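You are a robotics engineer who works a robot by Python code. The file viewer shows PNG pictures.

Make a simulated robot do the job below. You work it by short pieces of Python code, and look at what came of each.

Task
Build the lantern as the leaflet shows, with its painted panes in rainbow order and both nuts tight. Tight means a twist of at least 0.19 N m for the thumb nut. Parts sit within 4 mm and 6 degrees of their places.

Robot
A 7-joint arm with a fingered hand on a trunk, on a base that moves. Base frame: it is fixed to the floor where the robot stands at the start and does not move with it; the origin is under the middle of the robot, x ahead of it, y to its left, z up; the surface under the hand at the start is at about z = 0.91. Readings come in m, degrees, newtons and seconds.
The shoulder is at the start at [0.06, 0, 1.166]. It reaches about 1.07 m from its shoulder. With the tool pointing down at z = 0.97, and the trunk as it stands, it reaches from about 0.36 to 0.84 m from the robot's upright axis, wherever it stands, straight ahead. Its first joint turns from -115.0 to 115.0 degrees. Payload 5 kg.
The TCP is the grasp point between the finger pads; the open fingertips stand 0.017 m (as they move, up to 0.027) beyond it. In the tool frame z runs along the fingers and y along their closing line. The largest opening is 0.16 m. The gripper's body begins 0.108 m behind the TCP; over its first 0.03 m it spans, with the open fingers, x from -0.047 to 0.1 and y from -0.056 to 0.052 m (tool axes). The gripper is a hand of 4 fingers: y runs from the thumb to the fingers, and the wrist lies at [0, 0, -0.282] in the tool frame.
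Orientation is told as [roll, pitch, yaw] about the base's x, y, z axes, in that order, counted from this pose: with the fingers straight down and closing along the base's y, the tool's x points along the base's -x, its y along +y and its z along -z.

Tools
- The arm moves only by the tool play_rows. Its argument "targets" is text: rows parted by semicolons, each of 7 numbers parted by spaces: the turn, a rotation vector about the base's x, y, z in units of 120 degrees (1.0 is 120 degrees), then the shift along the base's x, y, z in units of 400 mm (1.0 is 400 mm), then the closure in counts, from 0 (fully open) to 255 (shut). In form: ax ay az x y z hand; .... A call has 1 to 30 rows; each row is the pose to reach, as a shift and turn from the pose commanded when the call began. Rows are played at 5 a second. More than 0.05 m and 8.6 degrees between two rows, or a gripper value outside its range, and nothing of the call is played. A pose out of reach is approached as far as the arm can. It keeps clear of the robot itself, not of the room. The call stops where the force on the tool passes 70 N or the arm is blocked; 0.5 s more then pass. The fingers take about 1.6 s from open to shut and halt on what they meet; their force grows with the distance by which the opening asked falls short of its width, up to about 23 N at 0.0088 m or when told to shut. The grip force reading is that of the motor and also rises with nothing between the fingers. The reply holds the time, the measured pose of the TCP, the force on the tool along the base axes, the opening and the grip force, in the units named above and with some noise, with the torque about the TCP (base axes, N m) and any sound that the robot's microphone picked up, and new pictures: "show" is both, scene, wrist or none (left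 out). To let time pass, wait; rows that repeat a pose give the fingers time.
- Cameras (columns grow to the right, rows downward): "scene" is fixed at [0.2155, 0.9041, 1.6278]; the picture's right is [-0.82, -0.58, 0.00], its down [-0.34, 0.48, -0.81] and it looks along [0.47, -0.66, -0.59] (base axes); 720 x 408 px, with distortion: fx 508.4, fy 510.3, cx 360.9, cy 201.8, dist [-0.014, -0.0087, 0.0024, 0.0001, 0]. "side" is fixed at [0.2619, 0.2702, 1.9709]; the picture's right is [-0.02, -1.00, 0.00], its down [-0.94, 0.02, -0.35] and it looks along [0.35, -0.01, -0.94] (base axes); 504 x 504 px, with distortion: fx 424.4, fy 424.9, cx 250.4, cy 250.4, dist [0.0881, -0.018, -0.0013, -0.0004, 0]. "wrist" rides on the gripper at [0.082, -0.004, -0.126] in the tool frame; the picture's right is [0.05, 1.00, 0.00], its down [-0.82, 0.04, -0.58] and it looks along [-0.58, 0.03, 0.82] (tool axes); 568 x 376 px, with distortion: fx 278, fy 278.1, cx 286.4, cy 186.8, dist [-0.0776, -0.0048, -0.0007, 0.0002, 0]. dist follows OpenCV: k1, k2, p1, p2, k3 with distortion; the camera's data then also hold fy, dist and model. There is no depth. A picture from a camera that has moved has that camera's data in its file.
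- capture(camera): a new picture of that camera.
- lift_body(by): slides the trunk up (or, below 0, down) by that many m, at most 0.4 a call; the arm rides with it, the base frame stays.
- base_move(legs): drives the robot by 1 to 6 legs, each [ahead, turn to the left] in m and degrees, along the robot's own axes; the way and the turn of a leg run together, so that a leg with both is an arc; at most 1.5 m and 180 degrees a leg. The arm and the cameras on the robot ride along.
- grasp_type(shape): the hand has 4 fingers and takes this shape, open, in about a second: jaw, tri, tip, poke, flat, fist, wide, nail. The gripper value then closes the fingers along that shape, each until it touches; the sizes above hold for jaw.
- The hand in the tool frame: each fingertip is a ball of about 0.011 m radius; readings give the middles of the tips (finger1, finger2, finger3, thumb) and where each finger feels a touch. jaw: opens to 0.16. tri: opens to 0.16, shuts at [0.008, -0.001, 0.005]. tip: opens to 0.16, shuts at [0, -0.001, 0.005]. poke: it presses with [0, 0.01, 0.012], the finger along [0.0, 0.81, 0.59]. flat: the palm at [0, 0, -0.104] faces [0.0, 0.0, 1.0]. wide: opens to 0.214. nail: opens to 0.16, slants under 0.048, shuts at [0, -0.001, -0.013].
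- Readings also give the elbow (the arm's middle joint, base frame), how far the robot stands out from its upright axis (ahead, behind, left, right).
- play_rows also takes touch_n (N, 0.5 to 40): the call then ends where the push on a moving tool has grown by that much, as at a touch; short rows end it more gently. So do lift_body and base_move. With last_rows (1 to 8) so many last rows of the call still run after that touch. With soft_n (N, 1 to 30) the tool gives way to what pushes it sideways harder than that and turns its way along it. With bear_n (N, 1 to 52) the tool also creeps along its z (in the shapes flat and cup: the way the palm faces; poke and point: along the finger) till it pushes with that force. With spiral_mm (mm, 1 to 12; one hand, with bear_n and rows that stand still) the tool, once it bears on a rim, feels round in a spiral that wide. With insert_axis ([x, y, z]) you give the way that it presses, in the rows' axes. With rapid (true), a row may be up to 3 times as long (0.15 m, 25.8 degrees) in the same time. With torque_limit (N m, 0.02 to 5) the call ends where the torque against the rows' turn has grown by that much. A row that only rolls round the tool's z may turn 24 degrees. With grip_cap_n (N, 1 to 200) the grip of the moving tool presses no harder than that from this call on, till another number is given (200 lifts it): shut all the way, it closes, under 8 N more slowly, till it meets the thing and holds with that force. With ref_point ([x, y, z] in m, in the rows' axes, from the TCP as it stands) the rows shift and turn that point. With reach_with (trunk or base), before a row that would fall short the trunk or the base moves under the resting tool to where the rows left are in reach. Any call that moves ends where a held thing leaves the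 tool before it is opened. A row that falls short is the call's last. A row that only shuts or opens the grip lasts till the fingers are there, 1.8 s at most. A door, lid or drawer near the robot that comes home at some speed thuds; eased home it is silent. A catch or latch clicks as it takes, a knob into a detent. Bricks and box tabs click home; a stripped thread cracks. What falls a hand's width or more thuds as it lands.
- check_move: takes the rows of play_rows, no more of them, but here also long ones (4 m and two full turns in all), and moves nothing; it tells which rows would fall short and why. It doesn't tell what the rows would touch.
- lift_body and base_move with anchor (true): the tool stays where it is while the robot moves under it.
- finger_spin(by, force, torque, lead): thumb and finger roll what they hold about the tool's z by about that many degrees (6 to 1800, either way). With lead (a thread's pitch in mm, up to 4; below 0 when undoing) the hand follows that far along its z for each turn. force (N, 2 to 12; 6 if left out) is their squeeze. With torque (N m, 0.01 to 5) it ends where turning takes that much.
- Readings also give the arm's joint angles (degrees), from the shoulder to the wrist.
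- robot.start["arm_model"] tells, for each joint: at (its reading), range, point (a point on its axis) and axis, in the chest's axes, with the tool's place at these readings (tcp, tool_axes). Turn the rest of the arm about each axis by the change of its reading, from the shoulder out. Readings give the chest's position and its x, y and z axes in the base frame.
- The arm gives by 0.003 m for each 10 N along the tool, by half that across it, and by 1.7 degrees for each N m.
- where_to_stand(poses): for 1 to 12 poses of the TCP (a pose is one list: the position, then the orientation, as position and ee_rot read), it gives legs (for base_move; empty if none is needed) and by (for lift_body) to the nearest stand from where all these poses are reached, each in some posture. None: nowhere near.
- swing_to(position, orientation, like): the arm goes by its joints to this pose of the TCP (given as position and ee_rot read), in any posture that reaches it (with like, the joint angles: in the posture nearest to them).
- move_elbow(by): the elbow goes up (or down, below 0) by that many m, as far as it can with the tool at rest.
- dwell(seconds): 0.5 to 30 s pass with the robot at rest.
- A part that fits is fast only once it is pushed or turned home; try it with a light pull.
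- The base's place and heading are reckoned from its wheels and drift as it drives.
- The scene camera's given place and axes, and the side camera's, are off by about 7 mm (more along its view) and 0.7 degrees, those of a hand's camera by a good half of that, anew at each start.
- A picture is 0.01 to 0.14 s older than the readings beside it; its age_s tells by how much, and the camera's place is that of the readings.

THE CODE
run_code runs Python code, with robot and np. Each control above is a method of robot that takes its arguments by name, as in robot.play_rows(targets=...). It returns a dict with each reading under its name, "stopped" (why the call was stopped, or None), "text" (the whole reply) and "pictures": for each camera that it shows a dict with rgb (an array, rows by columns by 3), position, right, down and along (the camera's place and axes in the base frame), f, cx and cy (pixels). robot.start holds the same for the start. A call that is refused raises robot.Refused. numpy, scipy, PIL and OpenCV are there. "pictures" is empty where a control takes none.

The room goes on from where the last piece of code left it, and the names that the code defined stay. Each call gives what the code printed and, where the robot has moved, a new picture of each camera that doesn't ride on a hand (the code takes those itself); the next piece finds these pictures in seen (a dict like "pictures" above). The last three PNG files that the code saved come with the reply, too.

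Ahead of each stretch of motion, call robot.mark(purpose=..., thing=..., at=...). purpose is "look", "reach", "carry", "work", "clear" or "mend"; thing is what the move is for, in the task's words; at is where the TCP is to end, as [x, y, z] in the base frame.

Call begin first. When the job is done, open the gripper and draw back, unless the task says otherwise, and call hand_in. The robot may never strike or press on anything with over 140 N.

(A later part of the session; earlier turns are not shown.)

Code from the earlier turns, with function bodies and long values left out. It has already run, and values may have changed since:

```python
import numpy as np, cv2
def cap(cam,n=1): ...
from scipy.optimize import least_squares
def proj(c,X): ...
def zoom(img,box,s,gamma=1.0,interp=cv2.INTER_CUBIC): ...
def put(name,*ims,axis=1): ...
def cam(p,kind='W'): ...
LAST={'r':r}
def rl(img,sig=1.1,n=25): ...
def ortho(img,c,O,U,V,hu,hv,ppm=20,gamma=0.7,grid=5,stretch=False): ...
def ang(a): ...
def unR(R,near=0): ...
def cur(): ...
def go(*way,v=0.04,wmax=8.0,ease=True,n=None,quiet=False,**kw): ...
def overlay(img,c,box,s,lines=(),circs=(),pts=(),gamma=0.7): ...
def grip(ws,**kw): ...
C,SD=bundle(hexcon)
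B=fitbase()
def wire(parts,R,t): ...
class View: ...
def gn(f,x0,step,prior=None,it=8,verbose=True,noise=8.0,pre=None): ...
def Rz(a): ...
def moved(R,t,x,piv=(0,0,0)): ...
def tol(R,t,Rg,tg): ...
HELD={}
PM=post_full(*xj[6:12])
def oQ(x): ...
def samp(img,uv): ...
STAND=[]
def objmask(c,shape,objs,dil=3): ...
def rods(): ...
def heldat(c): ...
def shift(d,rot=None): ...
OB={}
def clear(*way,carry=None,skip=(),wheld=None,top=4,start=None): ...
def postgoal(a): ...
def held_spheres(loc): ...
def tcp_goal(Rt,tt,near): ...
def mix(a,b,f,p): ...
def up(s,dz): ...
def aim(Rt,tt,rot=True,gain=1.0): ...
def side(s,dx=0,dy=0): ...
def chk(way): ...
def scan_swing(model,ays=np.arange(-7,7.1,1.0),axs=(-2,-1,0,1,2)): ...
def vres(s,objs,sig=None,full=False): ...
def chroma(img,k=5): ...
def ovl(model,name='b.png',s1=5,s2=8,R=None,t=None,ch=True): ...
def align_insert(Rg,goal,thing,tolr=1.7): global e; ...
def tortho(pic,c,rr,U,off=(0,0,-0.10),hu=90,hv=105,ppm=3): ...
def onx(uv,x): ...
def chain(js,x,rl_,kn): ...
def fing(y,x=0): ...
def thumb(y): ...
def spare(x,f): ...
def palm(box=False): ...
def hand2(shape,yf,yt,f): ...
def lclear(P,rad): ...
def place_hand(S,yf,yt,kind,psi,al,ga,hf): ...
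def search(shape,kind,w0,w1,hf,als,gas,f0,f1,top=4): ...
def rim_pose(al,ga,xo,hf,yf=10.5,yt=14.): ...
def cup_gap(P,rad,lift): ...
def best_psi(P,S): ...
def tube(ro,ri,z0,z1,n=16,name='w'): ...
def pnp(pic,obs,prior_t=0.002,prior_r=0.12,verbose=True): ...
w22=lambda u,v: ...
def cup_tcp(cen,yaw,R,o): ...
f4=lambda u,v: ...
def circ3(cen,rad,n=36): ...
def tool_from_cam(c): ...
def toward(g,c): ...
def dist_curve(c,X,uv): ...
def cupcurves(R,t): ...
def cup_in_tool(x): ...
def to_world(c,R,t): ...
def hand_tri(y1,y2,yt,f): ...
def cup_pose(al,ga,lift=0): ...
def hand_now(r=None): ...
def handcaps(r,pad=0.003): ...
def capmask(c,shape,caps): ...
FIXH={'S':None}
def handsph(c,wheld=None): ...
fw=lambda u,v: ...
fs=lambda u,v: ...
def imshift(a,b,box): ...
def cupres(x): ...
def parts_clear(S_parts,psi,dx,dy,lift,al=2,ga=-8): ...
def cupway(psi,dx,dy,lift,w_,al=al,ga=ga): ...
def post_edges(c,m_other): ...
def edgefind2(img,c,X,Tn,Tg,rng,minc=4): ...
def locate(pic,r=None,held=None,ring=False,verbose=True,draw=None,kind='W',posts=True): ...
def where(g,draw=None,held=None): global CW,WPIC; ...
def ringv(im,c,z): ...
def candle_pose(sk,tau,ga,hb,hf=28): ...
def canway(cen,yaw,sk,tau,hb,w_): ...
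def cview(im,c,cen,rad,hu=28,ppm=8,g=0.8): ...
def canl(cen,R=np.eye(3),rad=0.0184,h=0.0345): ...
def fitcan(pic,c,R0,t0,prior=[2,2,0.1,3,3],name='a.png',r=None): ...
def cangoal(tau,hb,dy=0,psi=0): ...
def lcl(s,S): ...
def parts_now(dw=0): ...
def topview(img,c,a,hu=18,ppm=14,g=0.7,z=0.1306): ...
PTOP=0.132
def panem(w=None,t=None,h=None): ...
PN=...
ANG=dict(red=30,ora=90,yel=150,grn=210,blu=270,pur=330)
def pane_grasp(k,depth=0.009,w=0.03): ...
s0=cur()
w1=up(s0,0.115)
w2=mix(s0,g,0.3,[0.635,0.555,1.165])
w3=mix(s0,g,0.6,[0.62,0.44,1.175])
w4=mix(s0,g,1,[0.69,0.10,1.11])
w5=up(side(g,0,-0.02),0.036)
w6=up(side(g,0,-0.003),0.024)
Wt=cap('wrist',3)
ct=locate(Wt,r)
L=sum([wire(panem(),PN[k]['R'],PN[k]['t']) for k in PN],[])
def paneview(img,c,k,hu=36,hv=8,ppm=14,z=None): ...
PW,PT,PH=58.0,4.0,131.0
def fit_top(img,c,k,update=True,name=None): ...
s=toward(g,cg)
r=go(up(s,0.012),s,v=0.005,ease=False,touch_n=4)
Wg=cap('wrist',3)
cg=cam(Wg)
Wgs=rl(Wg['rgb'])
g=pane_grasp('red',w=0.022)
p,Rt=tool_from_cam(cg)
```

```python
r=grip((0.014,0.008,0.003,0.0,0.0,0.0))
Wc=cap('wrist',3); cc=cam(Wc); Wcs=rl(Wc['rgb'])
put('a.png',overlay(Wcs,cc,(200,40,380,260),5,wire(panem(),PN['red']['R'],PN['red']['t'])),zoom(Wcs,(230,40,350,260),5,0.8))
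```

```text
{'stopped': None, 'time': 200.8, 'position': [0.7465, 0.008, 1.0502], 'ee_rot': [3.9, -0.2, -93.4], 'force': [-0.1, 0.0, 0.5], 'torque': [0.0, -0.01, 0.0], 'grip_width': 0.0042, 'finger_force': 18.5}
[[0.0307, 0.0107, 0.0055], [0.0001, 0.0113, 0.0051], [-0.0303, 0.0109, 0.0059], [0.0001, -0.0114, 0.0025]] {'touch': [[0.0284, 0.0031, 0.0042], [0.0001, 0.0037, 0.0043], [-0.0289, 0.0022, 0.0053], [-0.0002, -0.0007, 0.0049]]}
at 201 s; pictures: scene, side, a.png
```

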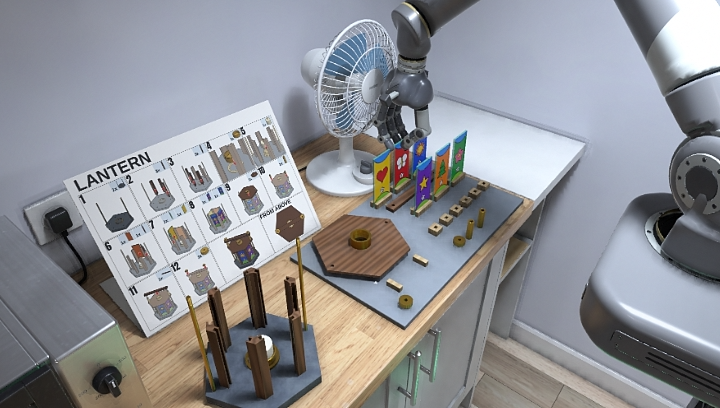

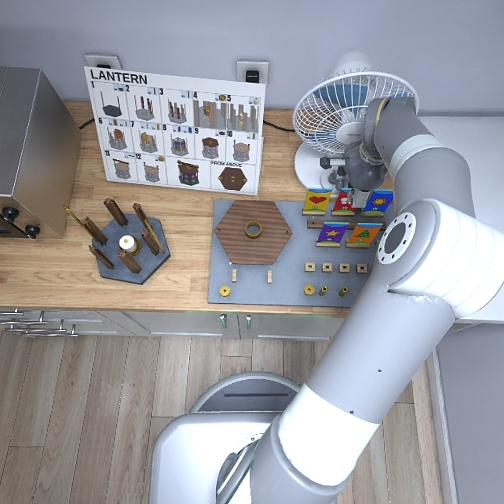

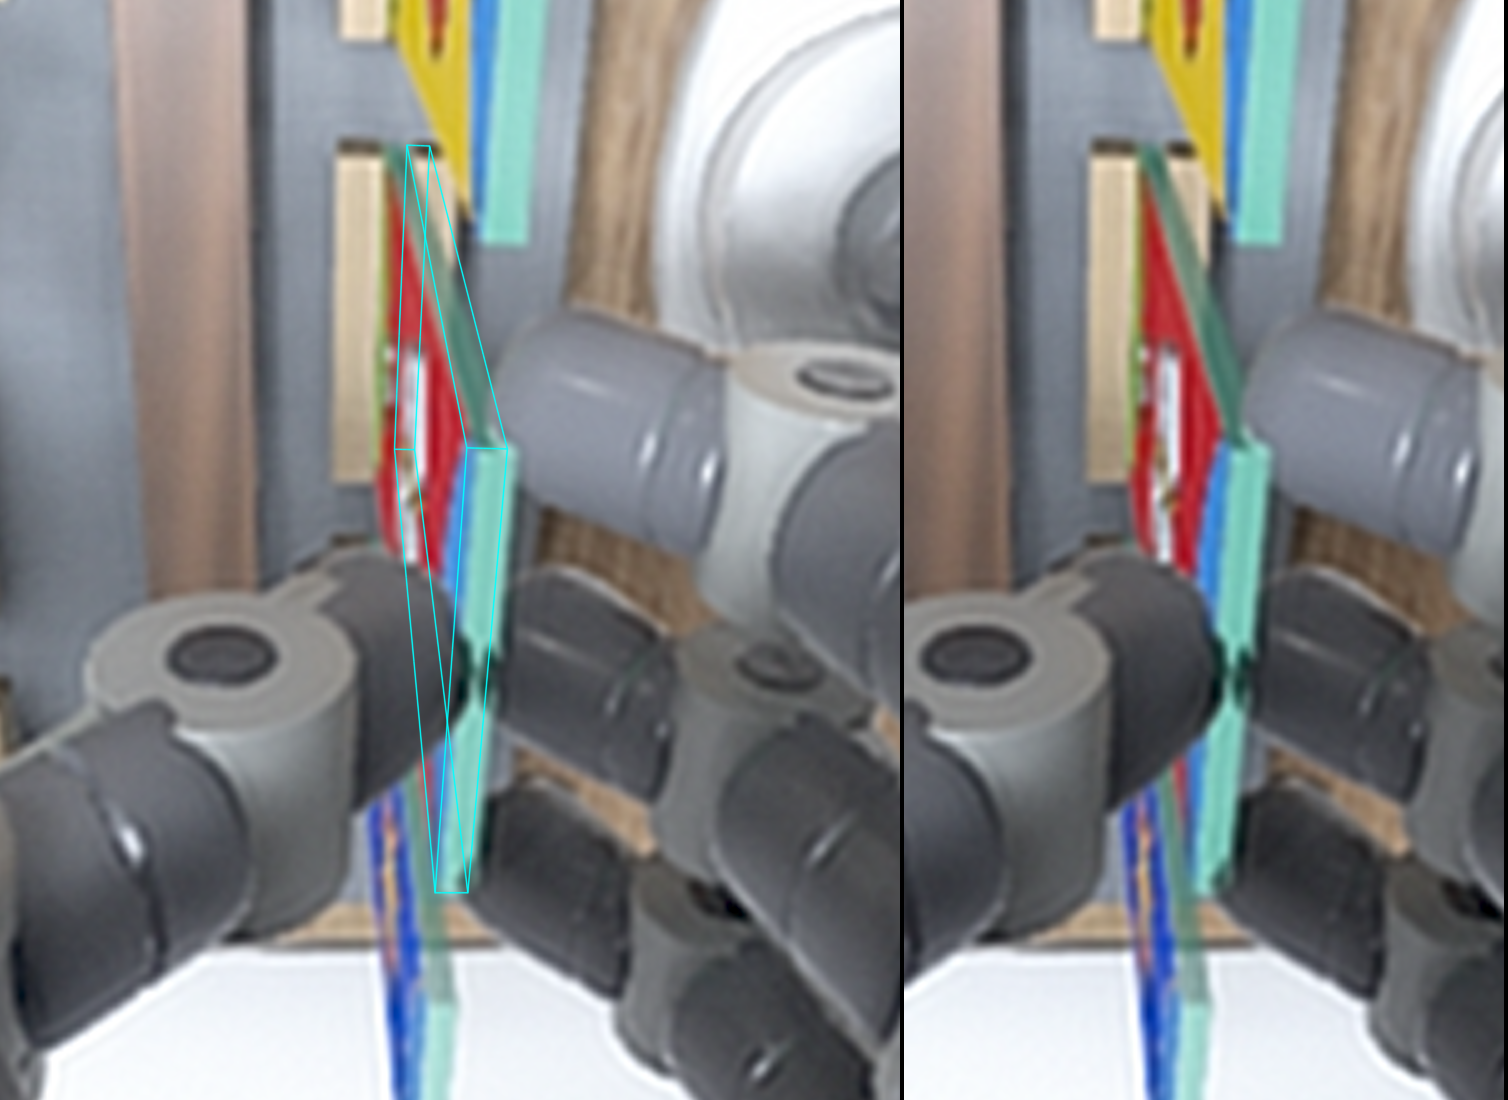

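```python
PANE=panem()
PLOC=np.array([[x,0,z,0.003] for x in(-0.027,-0.013,0,0.013,0.027) for z in np.linspace(0.002,0.129,14)])
PAP=0.0719*np.cos(np.radians(30))
def slot(k,dz=0.0): return Rz(B[3]+ANG[k]+90), B[:3]+PAP*ang(B[3]+ANG[k])+[0,0,dz]
def take(k,c,dv=0.001):
    R,t=PN[k]['R'],PN[k]['t']+PN[k]['R']@[0,dv,0]; HELD['R'],HELD['t']=c['R'].T@R,c['R'].T@(t-c['t']); OB.pop(k,None)
take('red',cc)
Rg,tg=slot('red',PTOP+0.010); g=tcp_goal(Rg,tg,17.6); print(g)
FIXH['S']=hand_now(); CS=held_spheres(PLOC); s0=cur()
w1=up(s0,0.02); w2=up(side(s0,0,-0.03),0.06); w3=mix(s0,g,0.0,[0.705,0.09,1.185]); w4=mix(s0,g,0.85,[0.70,0.40,1.215]); w5=up(side(g,0,-0.02),0.025); w5[0]+=0.005; w6=up(g,0.012)
clear(w1,w2,w3,w4,w5,w6,g,carry=CS,top=8); chk([w1,w2,w3,w4,w5,w6,g,up(g,-0.12)])
```

```text
[  0.6764   0.5079   1.2005  17.7153  -3.8332  -0.0227 255.    ]
clear: held-table 4mm @0.00 [-29.0, -7.0, 127.0]; held-post60 10mm @0.99 [-29.0, -7.0, 127.0]; held-post0 10mm @0.99 [25.0, -7.0, 127.0]; hand-blu 12mm @0.00 [-32.0, 11.0, 8.0]; hand-yel 12mm @0.00 [28.0, 11.0, 8.0]; held-rod0 14mm @0.95 [25.0, -7.0, 127.0]; hand-fan 14mm @0.02 [7.0, 59.0, -49.0]; held-blu 19mm @0.03 [-29.0, -1.0, 30.0]
every row is in reach
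at 201 s; pictures: scene, side
```

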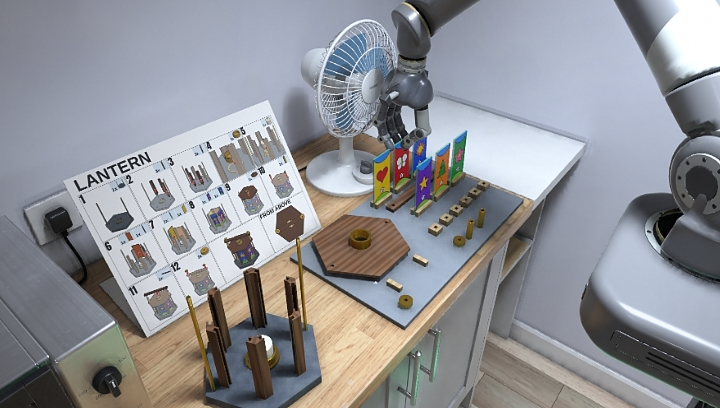

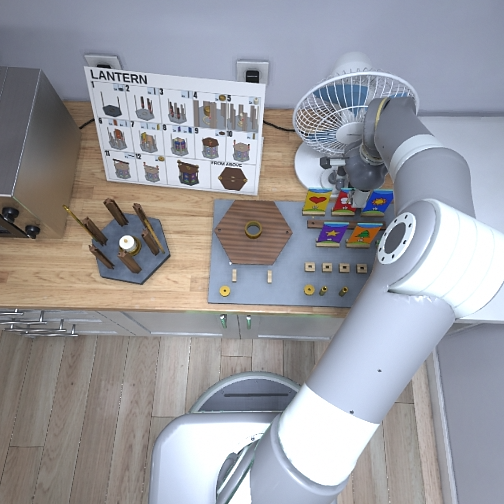

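```python
w1=up(s0,0.024); w2=up(side(s0,0,-0.03),0.065)
robot.mark(purpose='carry',thing='red pane',at=[float(v) for v in up(g,-0.12)[:3]])
r=go(w1,w2,w3,w4,w5,w6,g,v=0.035,ease='soft')
print(r['fingertips'],r['touch'])
WPIC=cap('wrist',4); SPIC=cap('scene',4); CW=locate(WPIC,r,PANE,draw='b.png'); Ws=rl(WPIC['rgb'])
R,t=heldat(CW); print(tol(R,t,Rg,tg))
L=wire(PANE,R,t)+[l for a in(0,60) for l in wire([dict(P,z=(PTOP,PTOP)) for P in PM if P['name']!='tenon'],*postgoal(a))]
put('a.png',overlay(Ws,CW,(235,45,335,245),6,L),zoom(Ws,(235,45,335,245),6,0.7),overlay(SPIC['rgb'],C['S'],(230,170,320,330),6,L))
```

```text
{'stopped': None, 'time': 206.4, 'position': [0.6779, 0.5082, 1.2018], 'ee_rot': [3.5, -0.1, 17.7], 'force': [0.0, 0.5, -1.2], 'torque': [-0.03, -0.03, -0.01], 'grip_width': 0.0032, 'finger_force': 17.9}
[[0.0307, 0.0107, 0.0055], [-0.0001, 0.0111, 0.0054], [-0.0303, 0.0102, 0.0049], [0.0001, -0.0114, 0.0025]] [[0.0292, 0.002, 0.0036], [-0.0007, 0.0021, 0.0052], [-0.0291, 0.0023, 0.0044], [-0.0003, -0.0025, 0.0039]]
locate: n 81 med err 0.29 d [-0.4 -1.5 -1.4] [-0.06  0.04 -0.09] sd [0.6 0.7 0.7]
[-0.3155 -1.2889  1.459  -0.3163 -0.0693  0.0896]
at 206 s; pictures: scene, side, b.png, a.png
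```

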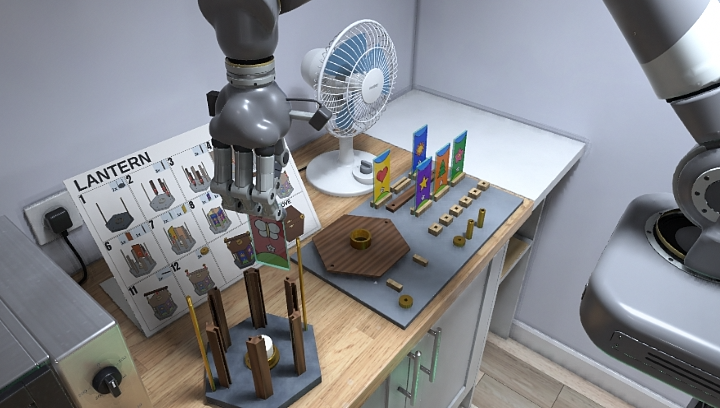

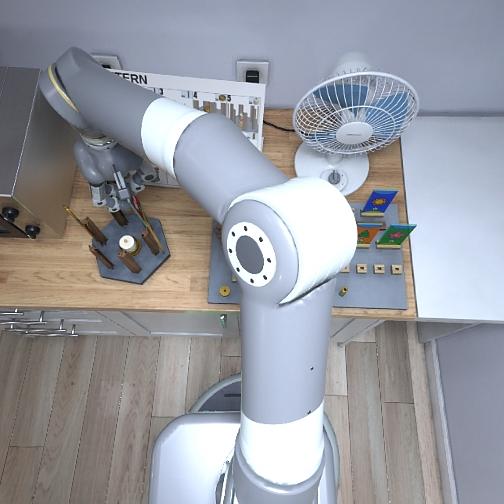

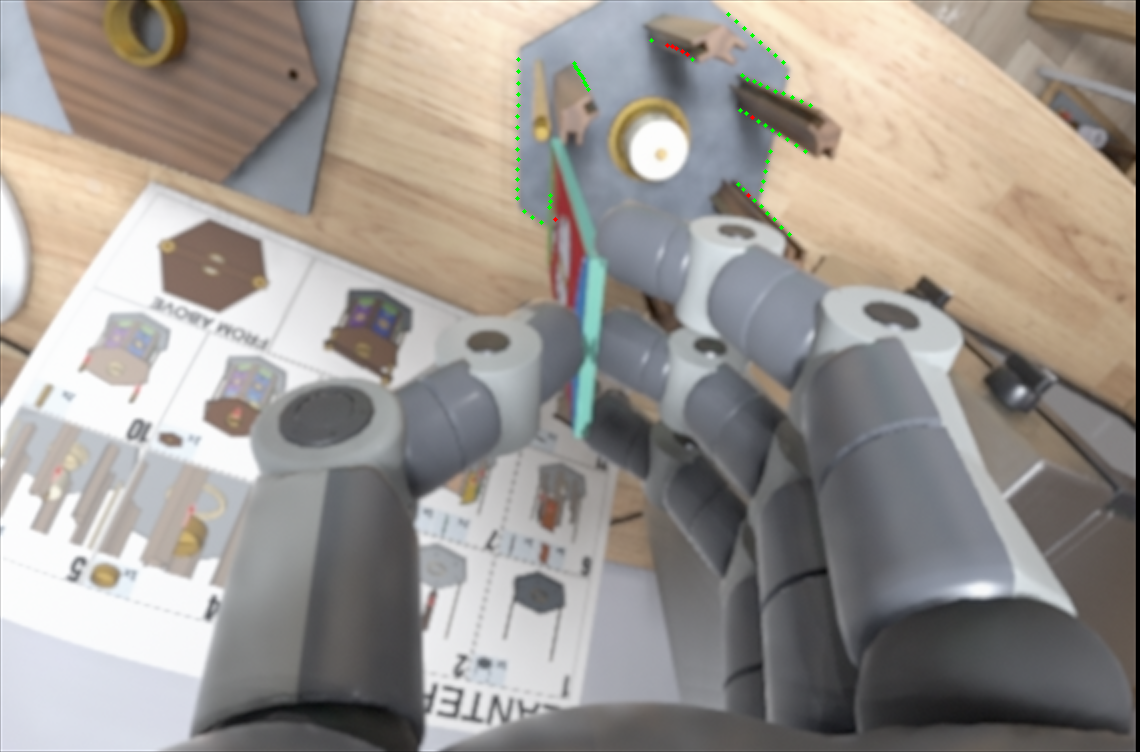

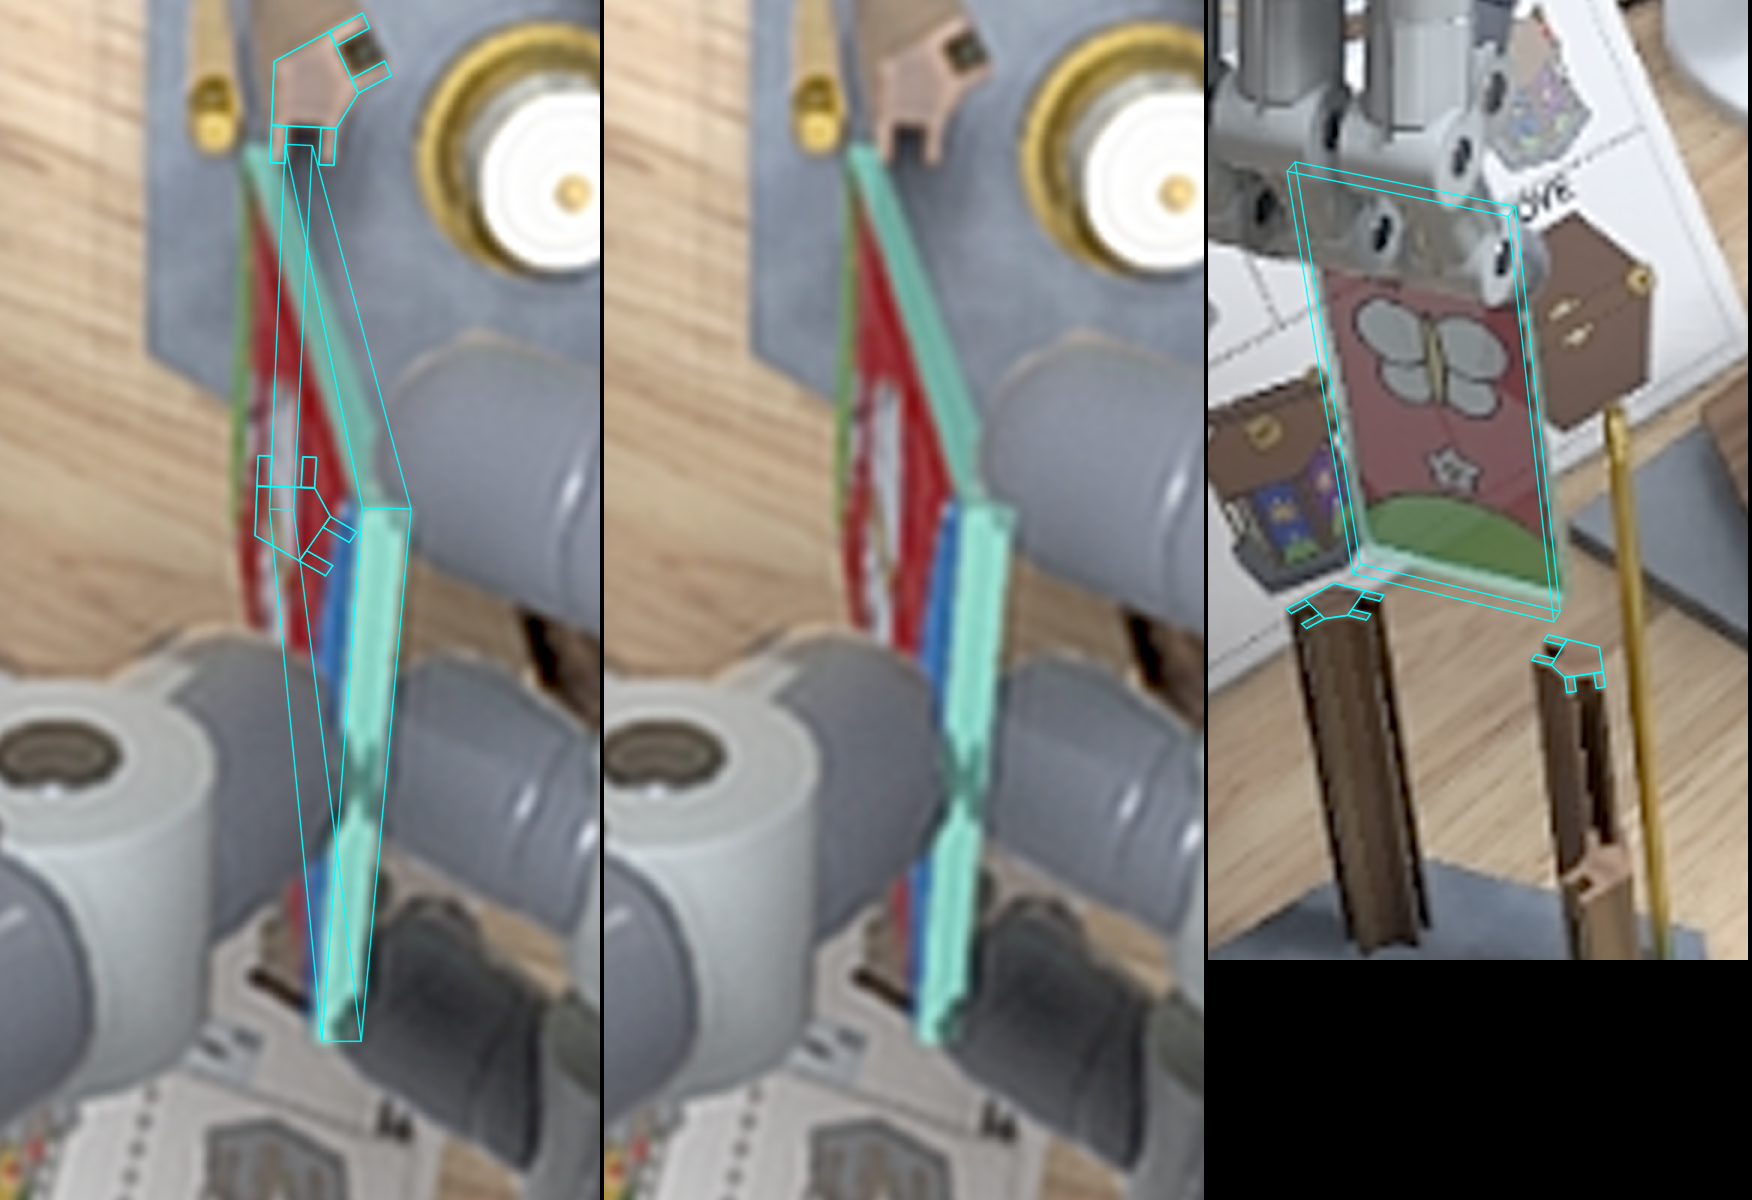

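```python
def edge_search(img,c,X,Tg,rng,sm=2.5,along=(-1,0,1),wt=None,sign=None):
    uv=proj(c,X); tg_=proj(c,X+Tg*1e-3)-uv; tg_/=np.linalg.norm(tg_,axis=1,keepdims=True); n=np.c_[tg_[:,1],-tg_[:,0]]
    s=np.arange(-rng,rng+0.01,0.1)
    P=np.mean([samp(img,uv[:,None]+n[:,None]*s[None,:,None]+tg_[:,None]*a) for a in along],0); G=np.gradient(P,0.1,axis=1)
    if wt is None: gr=np.linalg.norm(G,axis=2)
    else:
        sg=np.sign((n*(proj(c,X+sign*1e-3)-uv)).sum(1)); gr=-(G@wt)*sg[:,None]
    gr=cv2.GaussianBlur(np.float32(gr),(9,1),sm); i=gr.argmax(1)
    return uv+n*s[i][:,None],n,(i>1)&(i<len(s)-2)&(gr.max(1)>3)
def pane_edges(side_y):
    w,t,h=PW/2e3,PT/2e3,PH*1e-3; E=[]
    def add(a,b,n,nr,sig,al=None):
        a,b=np.array(a),np.array(b)
        for f in np.linspace(0,1,n) if n>1 else [0.5]: E.append((a+(b-a)*f,(b-a)/np.linalg.norm(b-a),np.array(nr,float),sig))
    for sy in(-1,1):
        add((-w+0.005,sy*t,h),(-0.009,sy*t,h),7,(0,sy,0),0.35); add((0.007,sy*t,h),(w-0.006,sy*t,h),7,(0,sy,0),0.35)
        add((-w,sy*t,0.015),(-w,sy*t,h-0.04),14,(0,sy,0),0.3)
    add((-w,-0.0012,h),(-w,0,h),1,(-1,0,0),0.4); add((w,-0.0012,h),(w,0,h),1,(1,0,0),0.4); add((-w,-0.0005,0),(-w,0.0005,0),1,(0,0,-1),0.15)
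    return [np.array(v) for v in zip(*E)]
TEAL=np.array([-0.55,0.8,-0.1])
def fit_pane(img,c,x0=np.zeros(6),rngs=(5,2.5,1.6,1.6),prior=(2,3,1.5,4,1,2),name=None):
    R0,t0=heldat(c); R0,t0=moved(R0,t0,x0,(0,0,0.122)); Xl,Tl,Nl,sg=pane_edges(-1); x=np.zeros(6)
    for rng in rngs:
        R,t=moved(R0,t0,x,(0,0,0.122)); uv,n,ok=edge_search(img,c,Xl@R.T+t,Tl@R.T,rng,along=(-0.5,0,0.5),wt=TEAL,sign=Nl@R.T)
        if rng<2:
            uv2,_,ok2=edge_search(img,c,Xl@R.T+t,Tl@R.T,rng,along=(-0.5,0,0.5)); use=ok2&(np.linalg.norm(uv2-uv,axis=1)<1); uv[use]=uv2[use]
        def f(x,rob):
            R,t=moved(R0,t0,x,(0,0,0.122)); e=(((proj(c,Xl@R.T+t)-uv)*n).sum(1)/sg)[ok]; return np.r_[np.sign(e)*rob*np.sqrt(np.log1p((e/rob)**2)),x/prior]
        x=least_squares(f,x,args=(2.0 if rng<2 else 6,)).x
    R,t=moved(R0,t0,x,(0,0,0.122)); e=((proj(c,Xl@R.T+t)-uv)*n).sum(1)
    print('pane fit',x.round(2),'n',ok.sum(),'med %.2f'%np.median(np.abs(e[ok])),'ends',e[-3:].round(2),ok[-3:])
    HELD['R'],HELD['t']=c['R'].T@R,c['R'].T@(t-c['t']); return uv[ok]
fit_pane(WPIC['rgb'],CW,x0=[0,-0.5,0,-2.6,0,0])
pts=fit_pane(WPIC['rgb'],CW,rngs=(1.6,1.6))
R,t=heldat(CW); print(tol(R,t,Rg,tg))
def ptop(a): return wire([dict(P,z=(PTOP,PTOP)) for P in PM if P['name']!='tenon'],*postgoal(a))
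L=wire(PANE,R,t)+ptop(0)+ptop(60)
o=overlay(Ws,CW,(255,45,325,225),7,L)
for u in pts: cv2.circle(o,tuple(int(v) for v in (u-[255,45]+0.5)*7),2,(255,0,255),-1)
put('a.png',o,overlay(SPIC['rgb'],C['S'],(230,170,320,330),7,L))
Wts=rl(Wt['rgb'])
put('b.png',np.concatenate([topview(Ws,CW,a,z=PTOP,ppm=10) for a in(0,300,240)],1),np.concatenate([topview(Wts,ct,a,z=PTOP,ppm=10) for a in(0,120,180,240)],1),axis=0)
```

```text
pane fit [-0.43 -0.62  1.33  0.08 -0.15 -0.32] n 57 med 0.33 ends [-0.15 -0.62  0.05] [ True  True  True]
pane fit [-1.36 -0.64  3.81  0.16 -0.28 -0.06] n 55 med 0.22 ends [-0.5  -3.11  0.03] [ True False  True]
[-1.2123 -7.8155  6.7872 -2.677  -0.5073 -0.2759]
at 206 s; pictures: a.png, b.png
```

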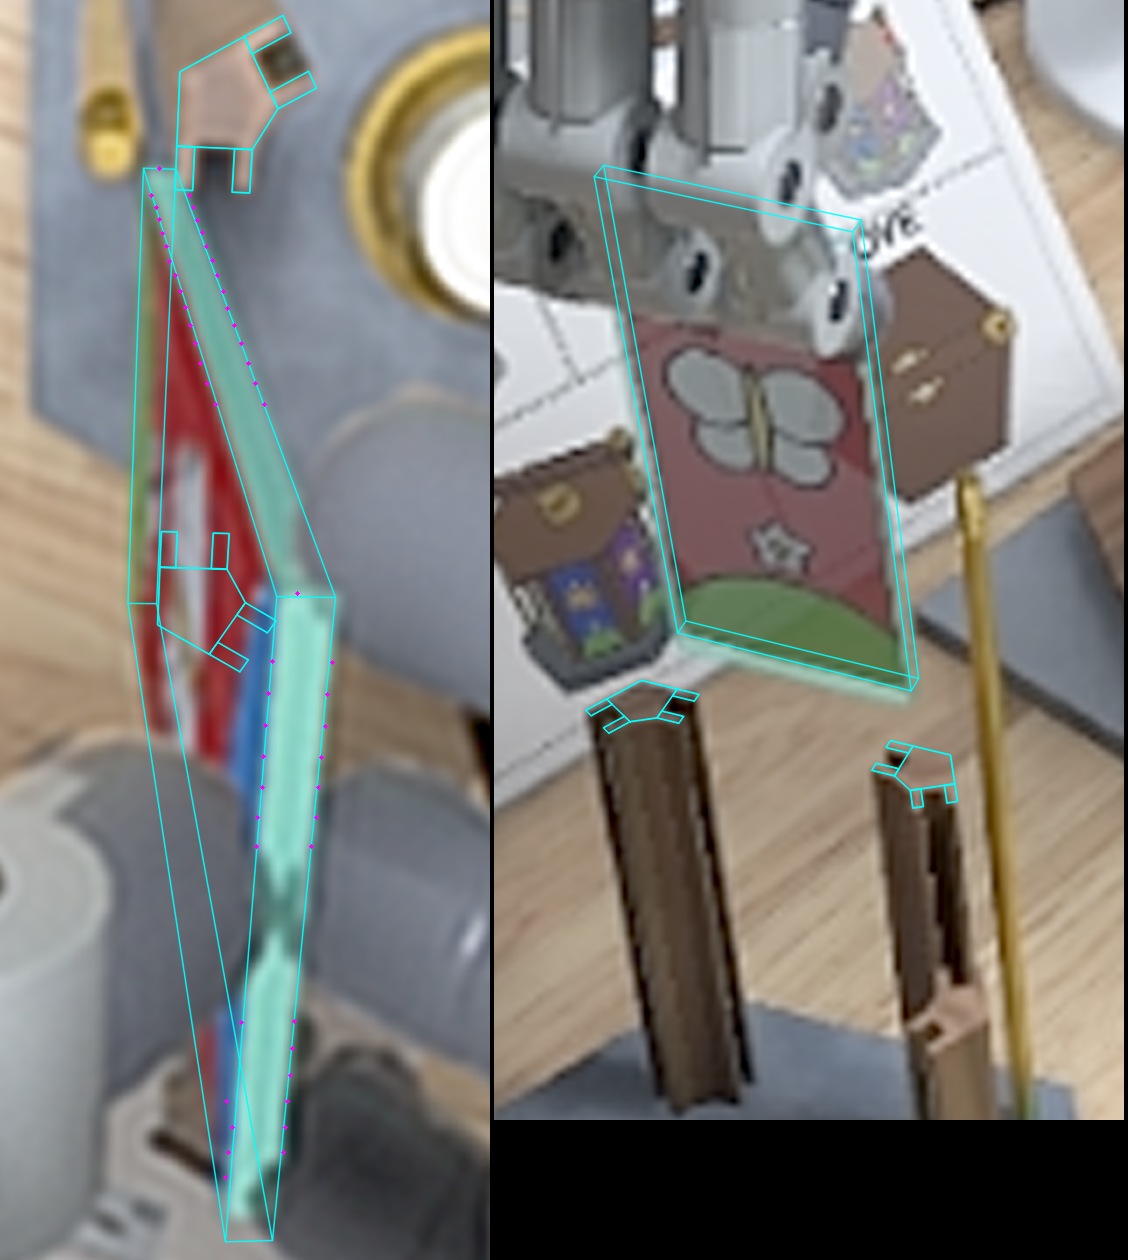

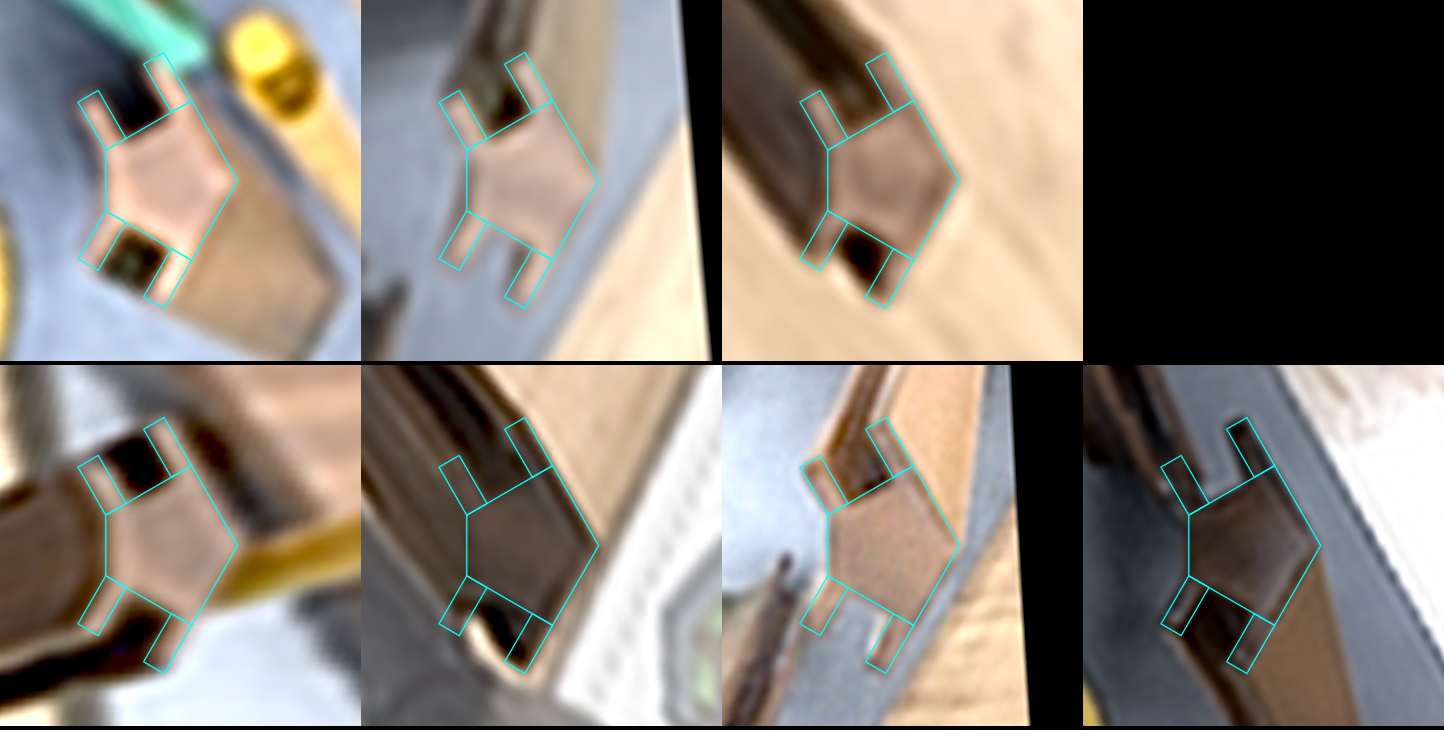

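```python
R_,t_=PN['red']['R'],PN['red']['t']+PN['red']['R']@[0,0.001,0]; H0=(cc['R'].T@R_,cc['R'].T@(t_-cc['t']))
def fit_pane(img,c,x0=None,rngs=(4,2.5,1.6,1.6),prior=(0.4,2,0.4,4,1,2,0.5)):
    R0,t0=c['R']@H0[0],c['R']@H0[1]+c['t']; Xl,Tl,Nl,sg=pane_edges(-1); x=np.array(PX['x'] if x0 is None else x0,float); sd=np.abs(Nl[:,1])
    for rng in rngs:
        R,t=moved(R0,t0,x,(0,0,0.122)); X=Xl@R.T+t; uv,n,ok=edge_search(img,c,X,Tl@R.T,rng,along=(-0.5,0,0.5),wt=TEAL,sign=Nl@R.T)
        if rng<2:
            uv2,_,ok2=edge_search(img,c,X,Tl@R.T,rng,along=(-0.5,0,0.5)); use=ok2&(np.linalg.norm(uv2-uv,axis=1)<1); uv[use]=uv2[use]
        n=n*np.sign((n*(proj(c,X+Nl@R.T*1e-3)-proj(c,X))).sum(1))[:,None]
        def err(x):
            R,t=moved(R0,t0,x,(0,0,0.122)); return ((proj(c,Xl@R.T+t)-uv)*n).sum(1)+x[6]*sd
        def f(x,rob):
            e=(err(x)/sg)[ok]; return np.r_[np.sign(e)*rob*np.sqrt(np.log1p((e/rob)**2)),x/prior]
        x=least_squares(f,x,args=(2.0 if rng<2 else 6,)).x
    R,t=moved(R0,t0,x,(0,0,0.122)); e=err(x); PX['x']=x
    print('pane fit',x.round(2),'n',ok.sum(),'med %.2f'%np.median(np.abs(e[ok])),'ends',e[-3:].round(2),ok[-3:])
    HELD['R'],HELD['t']=c['R'].T@R,c['R'].T@(t-c['t']); return uv[ok]
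PX={'x':np.array([0,-0.8,0,-2.5,0,0,0.2])}
pts=fit_pane(WPIC['rgb'],CW)
R,t=heldat(CW); print(tol(R,t,Rg,tg))
def paneshow(k,pts=(),name='a.png',scene=True):
    R,t=heldat(CW); L=wire(PANE,R,t)+ptop(ANG[k]-30)+ptop(ANG[k]+30); Ws=rl(WPIC['rgb'])
    o=overlay(Ws,CW,(255,45,325,225),6,L)
    for u in pts: cv2.circle(o,tuple(int(v) for v in (u-[255,45]+0.5)*6),2,(255,0,255),-1)
    u=proj(CW,t+R@[-0.029,0,0]).astype(int); bx=(u[0]-16,u[1]-18,u[0]+16,u[1]+14)
    z=np.concatenate([overlay(Ws,CW,bx,16,L),zoom(Ws,bx,16,0.7)],0); ims=[o,z]
    if scene:
        u=proj(C['S'],t).astype(int); ims.append(overlay(SPIC['rgb'],C['S'],(u[0]-38,u[1]-70,u[0]+38,u[1]+38),10,L))
    put(name,*ims)
paneshow('red',pts)
```

```text
pane fit [ 0.25 -0.92  0.12 -2.56  0.06 -0.37  0.34] n 57 med 0.14 ends [-0.58 -0.01 -0.  ] [ True  True  True]
[-0.199  -7.6468  1.7376 -2.8719 -0.0117 -0.2826]
at 206 s; pictures: a.png
```

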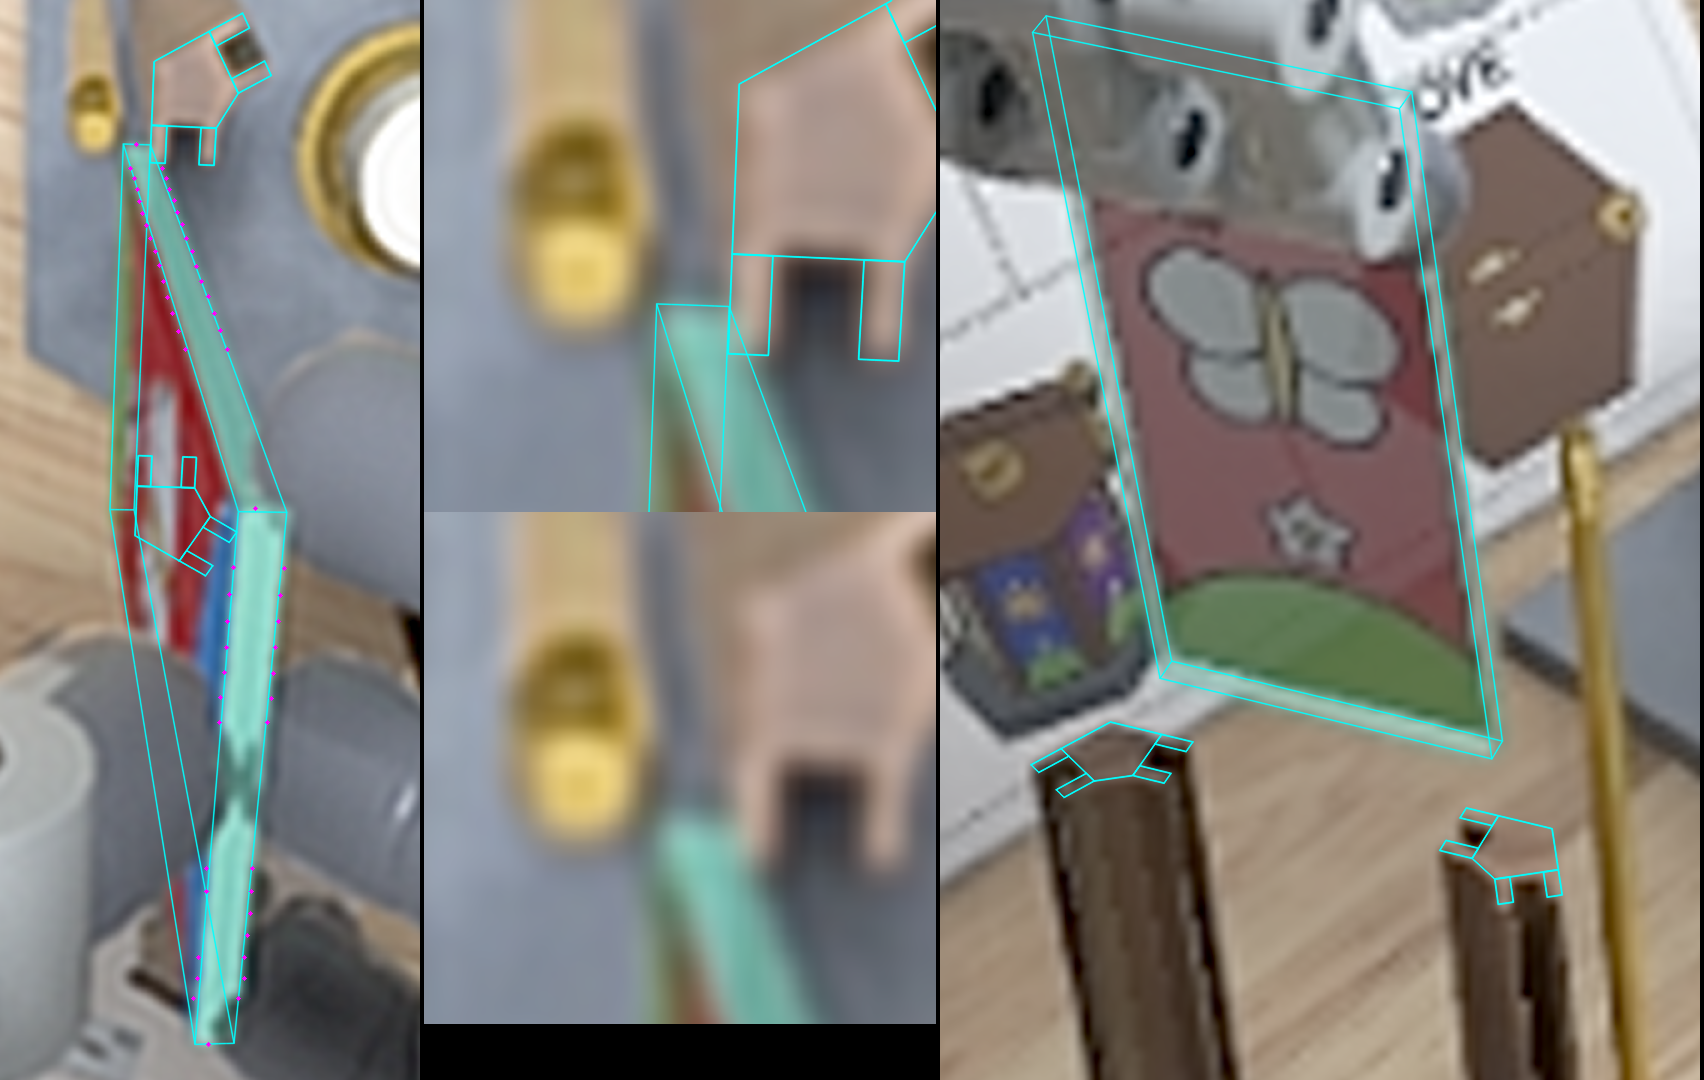

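```python
def fit_posttop(a,pic,c,name=None):
    R0,t0=postgoal(a); sh=pic['rgb'].shape; parts=[P for P in PM if P['name']!='tenon']
    ex=~objmask(c,sh,[([dict(P,z=(PTOP-0.001,PTOP)) for P in parts],R0,t0)],3)
    ex|=objmask(c,sh,[(PANE,*heldat(c))]+rods()+[o for o in STAND if len(o[0])==1 and o[0][0]['name']=='pane'],2)
    o=lambda x:[(parts,R0,t0+np.r_[x,0]*1e-3)]
    v=View(pic['rgb'],c,o([0,0]),1.15,excl=ex,margin=4,cell=6,ss=4)
    x,sd=gn(lambda x:v.res(o(x)),np.zeros(2),[.2,.2],prior=[1,1],it=4,verbose=False)
    return np.r_[x,0]*1e-3
def pane_measure(k,show_=True,n=4):
    global WPIC,SPIC,CW
    WPIC=cap('wrist',n); SPIC=cap('scene',n); CW=locate(WPIC,LAST['r'],PANE); pts=fit_pane(WPIC['rgb'],CW)
    Rg,tg=slot(k,PTOP); d=fit_posttop(ANG[k]-30,WPIC,CW); print('near post',(Rg.T@d*1e3).round(2)); CW=dict(CW); CW['t']=CW['t']-d
    R,t=heldat(CW); e=tol(R,t,Rg,tg); print('offset',e.round(2),'corners y',[round((Rg.T@(t+R@[x,0,0]-tg))[1]*1e3,2) for x in(-0.029,0.029)])
    if show_: paneshow(k,pts)
    return e
print(Rg.T@fit_posttop(0,WPIC,CW)*1e3)
Rg,tg=slot('red',PTOP)
s=aim(Rg,tg+[0,0,0.004]); print(s-cur())
r=go(s,n=4,ease=False)
e=pane_measure('red')
```

```text
[0. 0. 0.]
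[-0.0001  0.0012 -0.0076  0.2828 -2.8719 -0.002   0.    ]
{'stopped': None, 'time': 207.7, 'position': [0.6773, 0.5104, 1.194], 'ee_rot': [6.8, -0.3, 17.6], 'force': [-0.6, -0.1, -0.9], 'torque': [0.0, 0.01, 0.0], 'grip_width': 0.0032, 'finger_force': 18.1}
locate: n 82 med err 0.28 d [-1.2 -1.  -1.1] [-0.07  0.04 -0.09] sd [0.6 0.6 0.7]
pane fit [ 0.12 -0.97  0.21 -2.73 -0.04 -0.5   0.3 ] n 58 med 0.10 ends [-0.38 -0.22 -0.01] [ True  True  True]
near post [0.02 0.25 0.  ]
offset [ 0.44  0.29  3.44  0.28 -0.18 -0.41] corners y [np.float64(0.5), np.float64(0.09)]
at 208 s; pictures: scene, side, a.png
```

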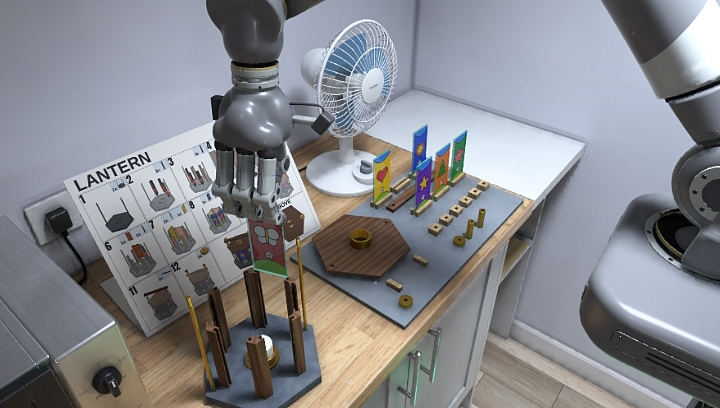

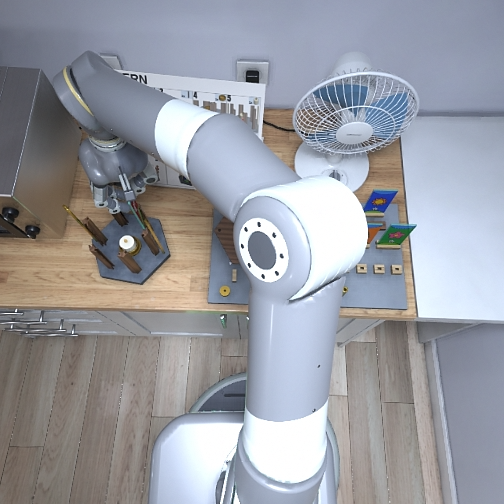

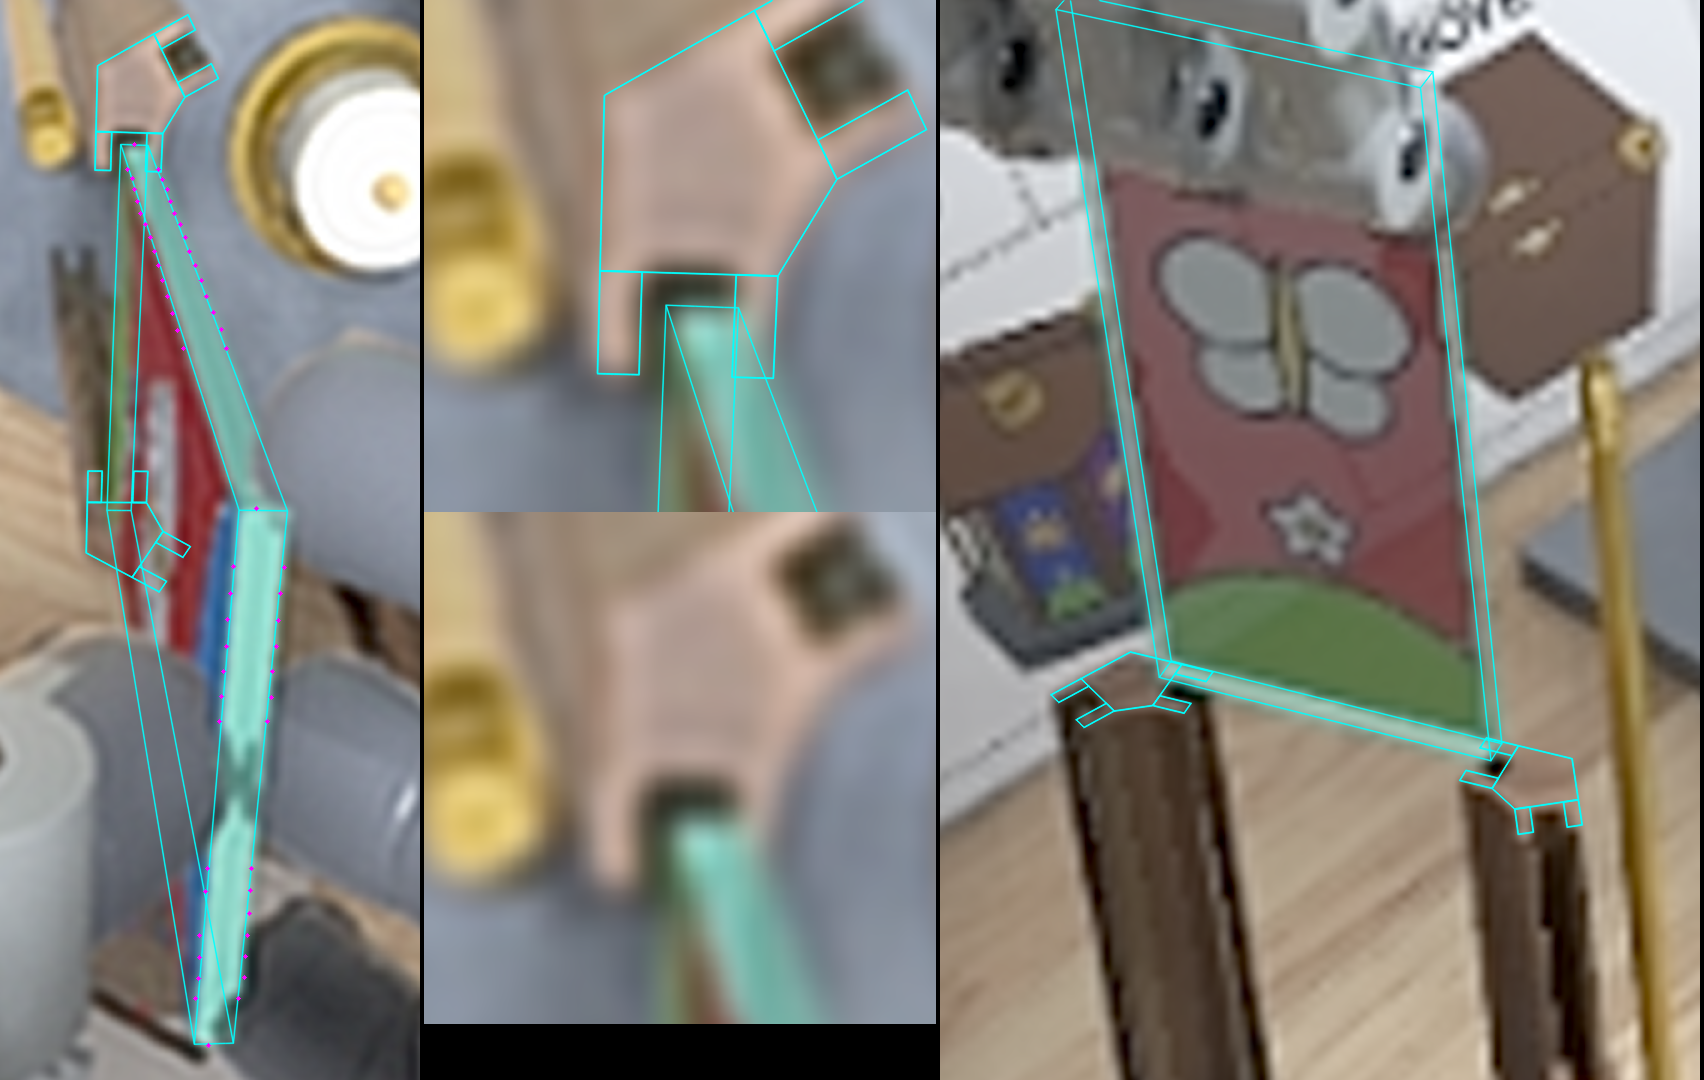

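```python
d=-Rg@np.r_[0.3,0.33,0]*1e-3
r=go(shift(d+[0,0,-0.0015]),shift(d+[0,0,-0.010]),v=0.002,ease=False,touch_n=3)
e=pane_measure('red')
```

```text
{'stopped': None, 'time': 209.4, 'position': [0.6758, 0.5087, 1.1833], 'ee_rot': [6.8, -0.3, 17.6], 'force': [-0.1, -0.7, -0.6], 'torque': [0.0, 0.01, 0.04], 'grip_width': 0.0032, 'finger_force': 18.4}
locate: n 81 med err 0.38 d [-2.1 -0.7  0.5] [-0.07  0.01 -0.07] sd [0.6 0.6 0.7]
pane fit [ 0.36 -0.9   0.02 -2.54 -0.66 -0.51  0.32] n 58 med 0.12 ends [-0.3   0.3   0.01] [ True  True  True]
near post [-0.13  0.02  0.  ]
offset [ 0.94  0.73 -6.2   0.39 -0.87 -0.37] corners y [np.float64(0.92), np.float64(0.54)]
at 209 s; pictures: scene, side, a.png
```

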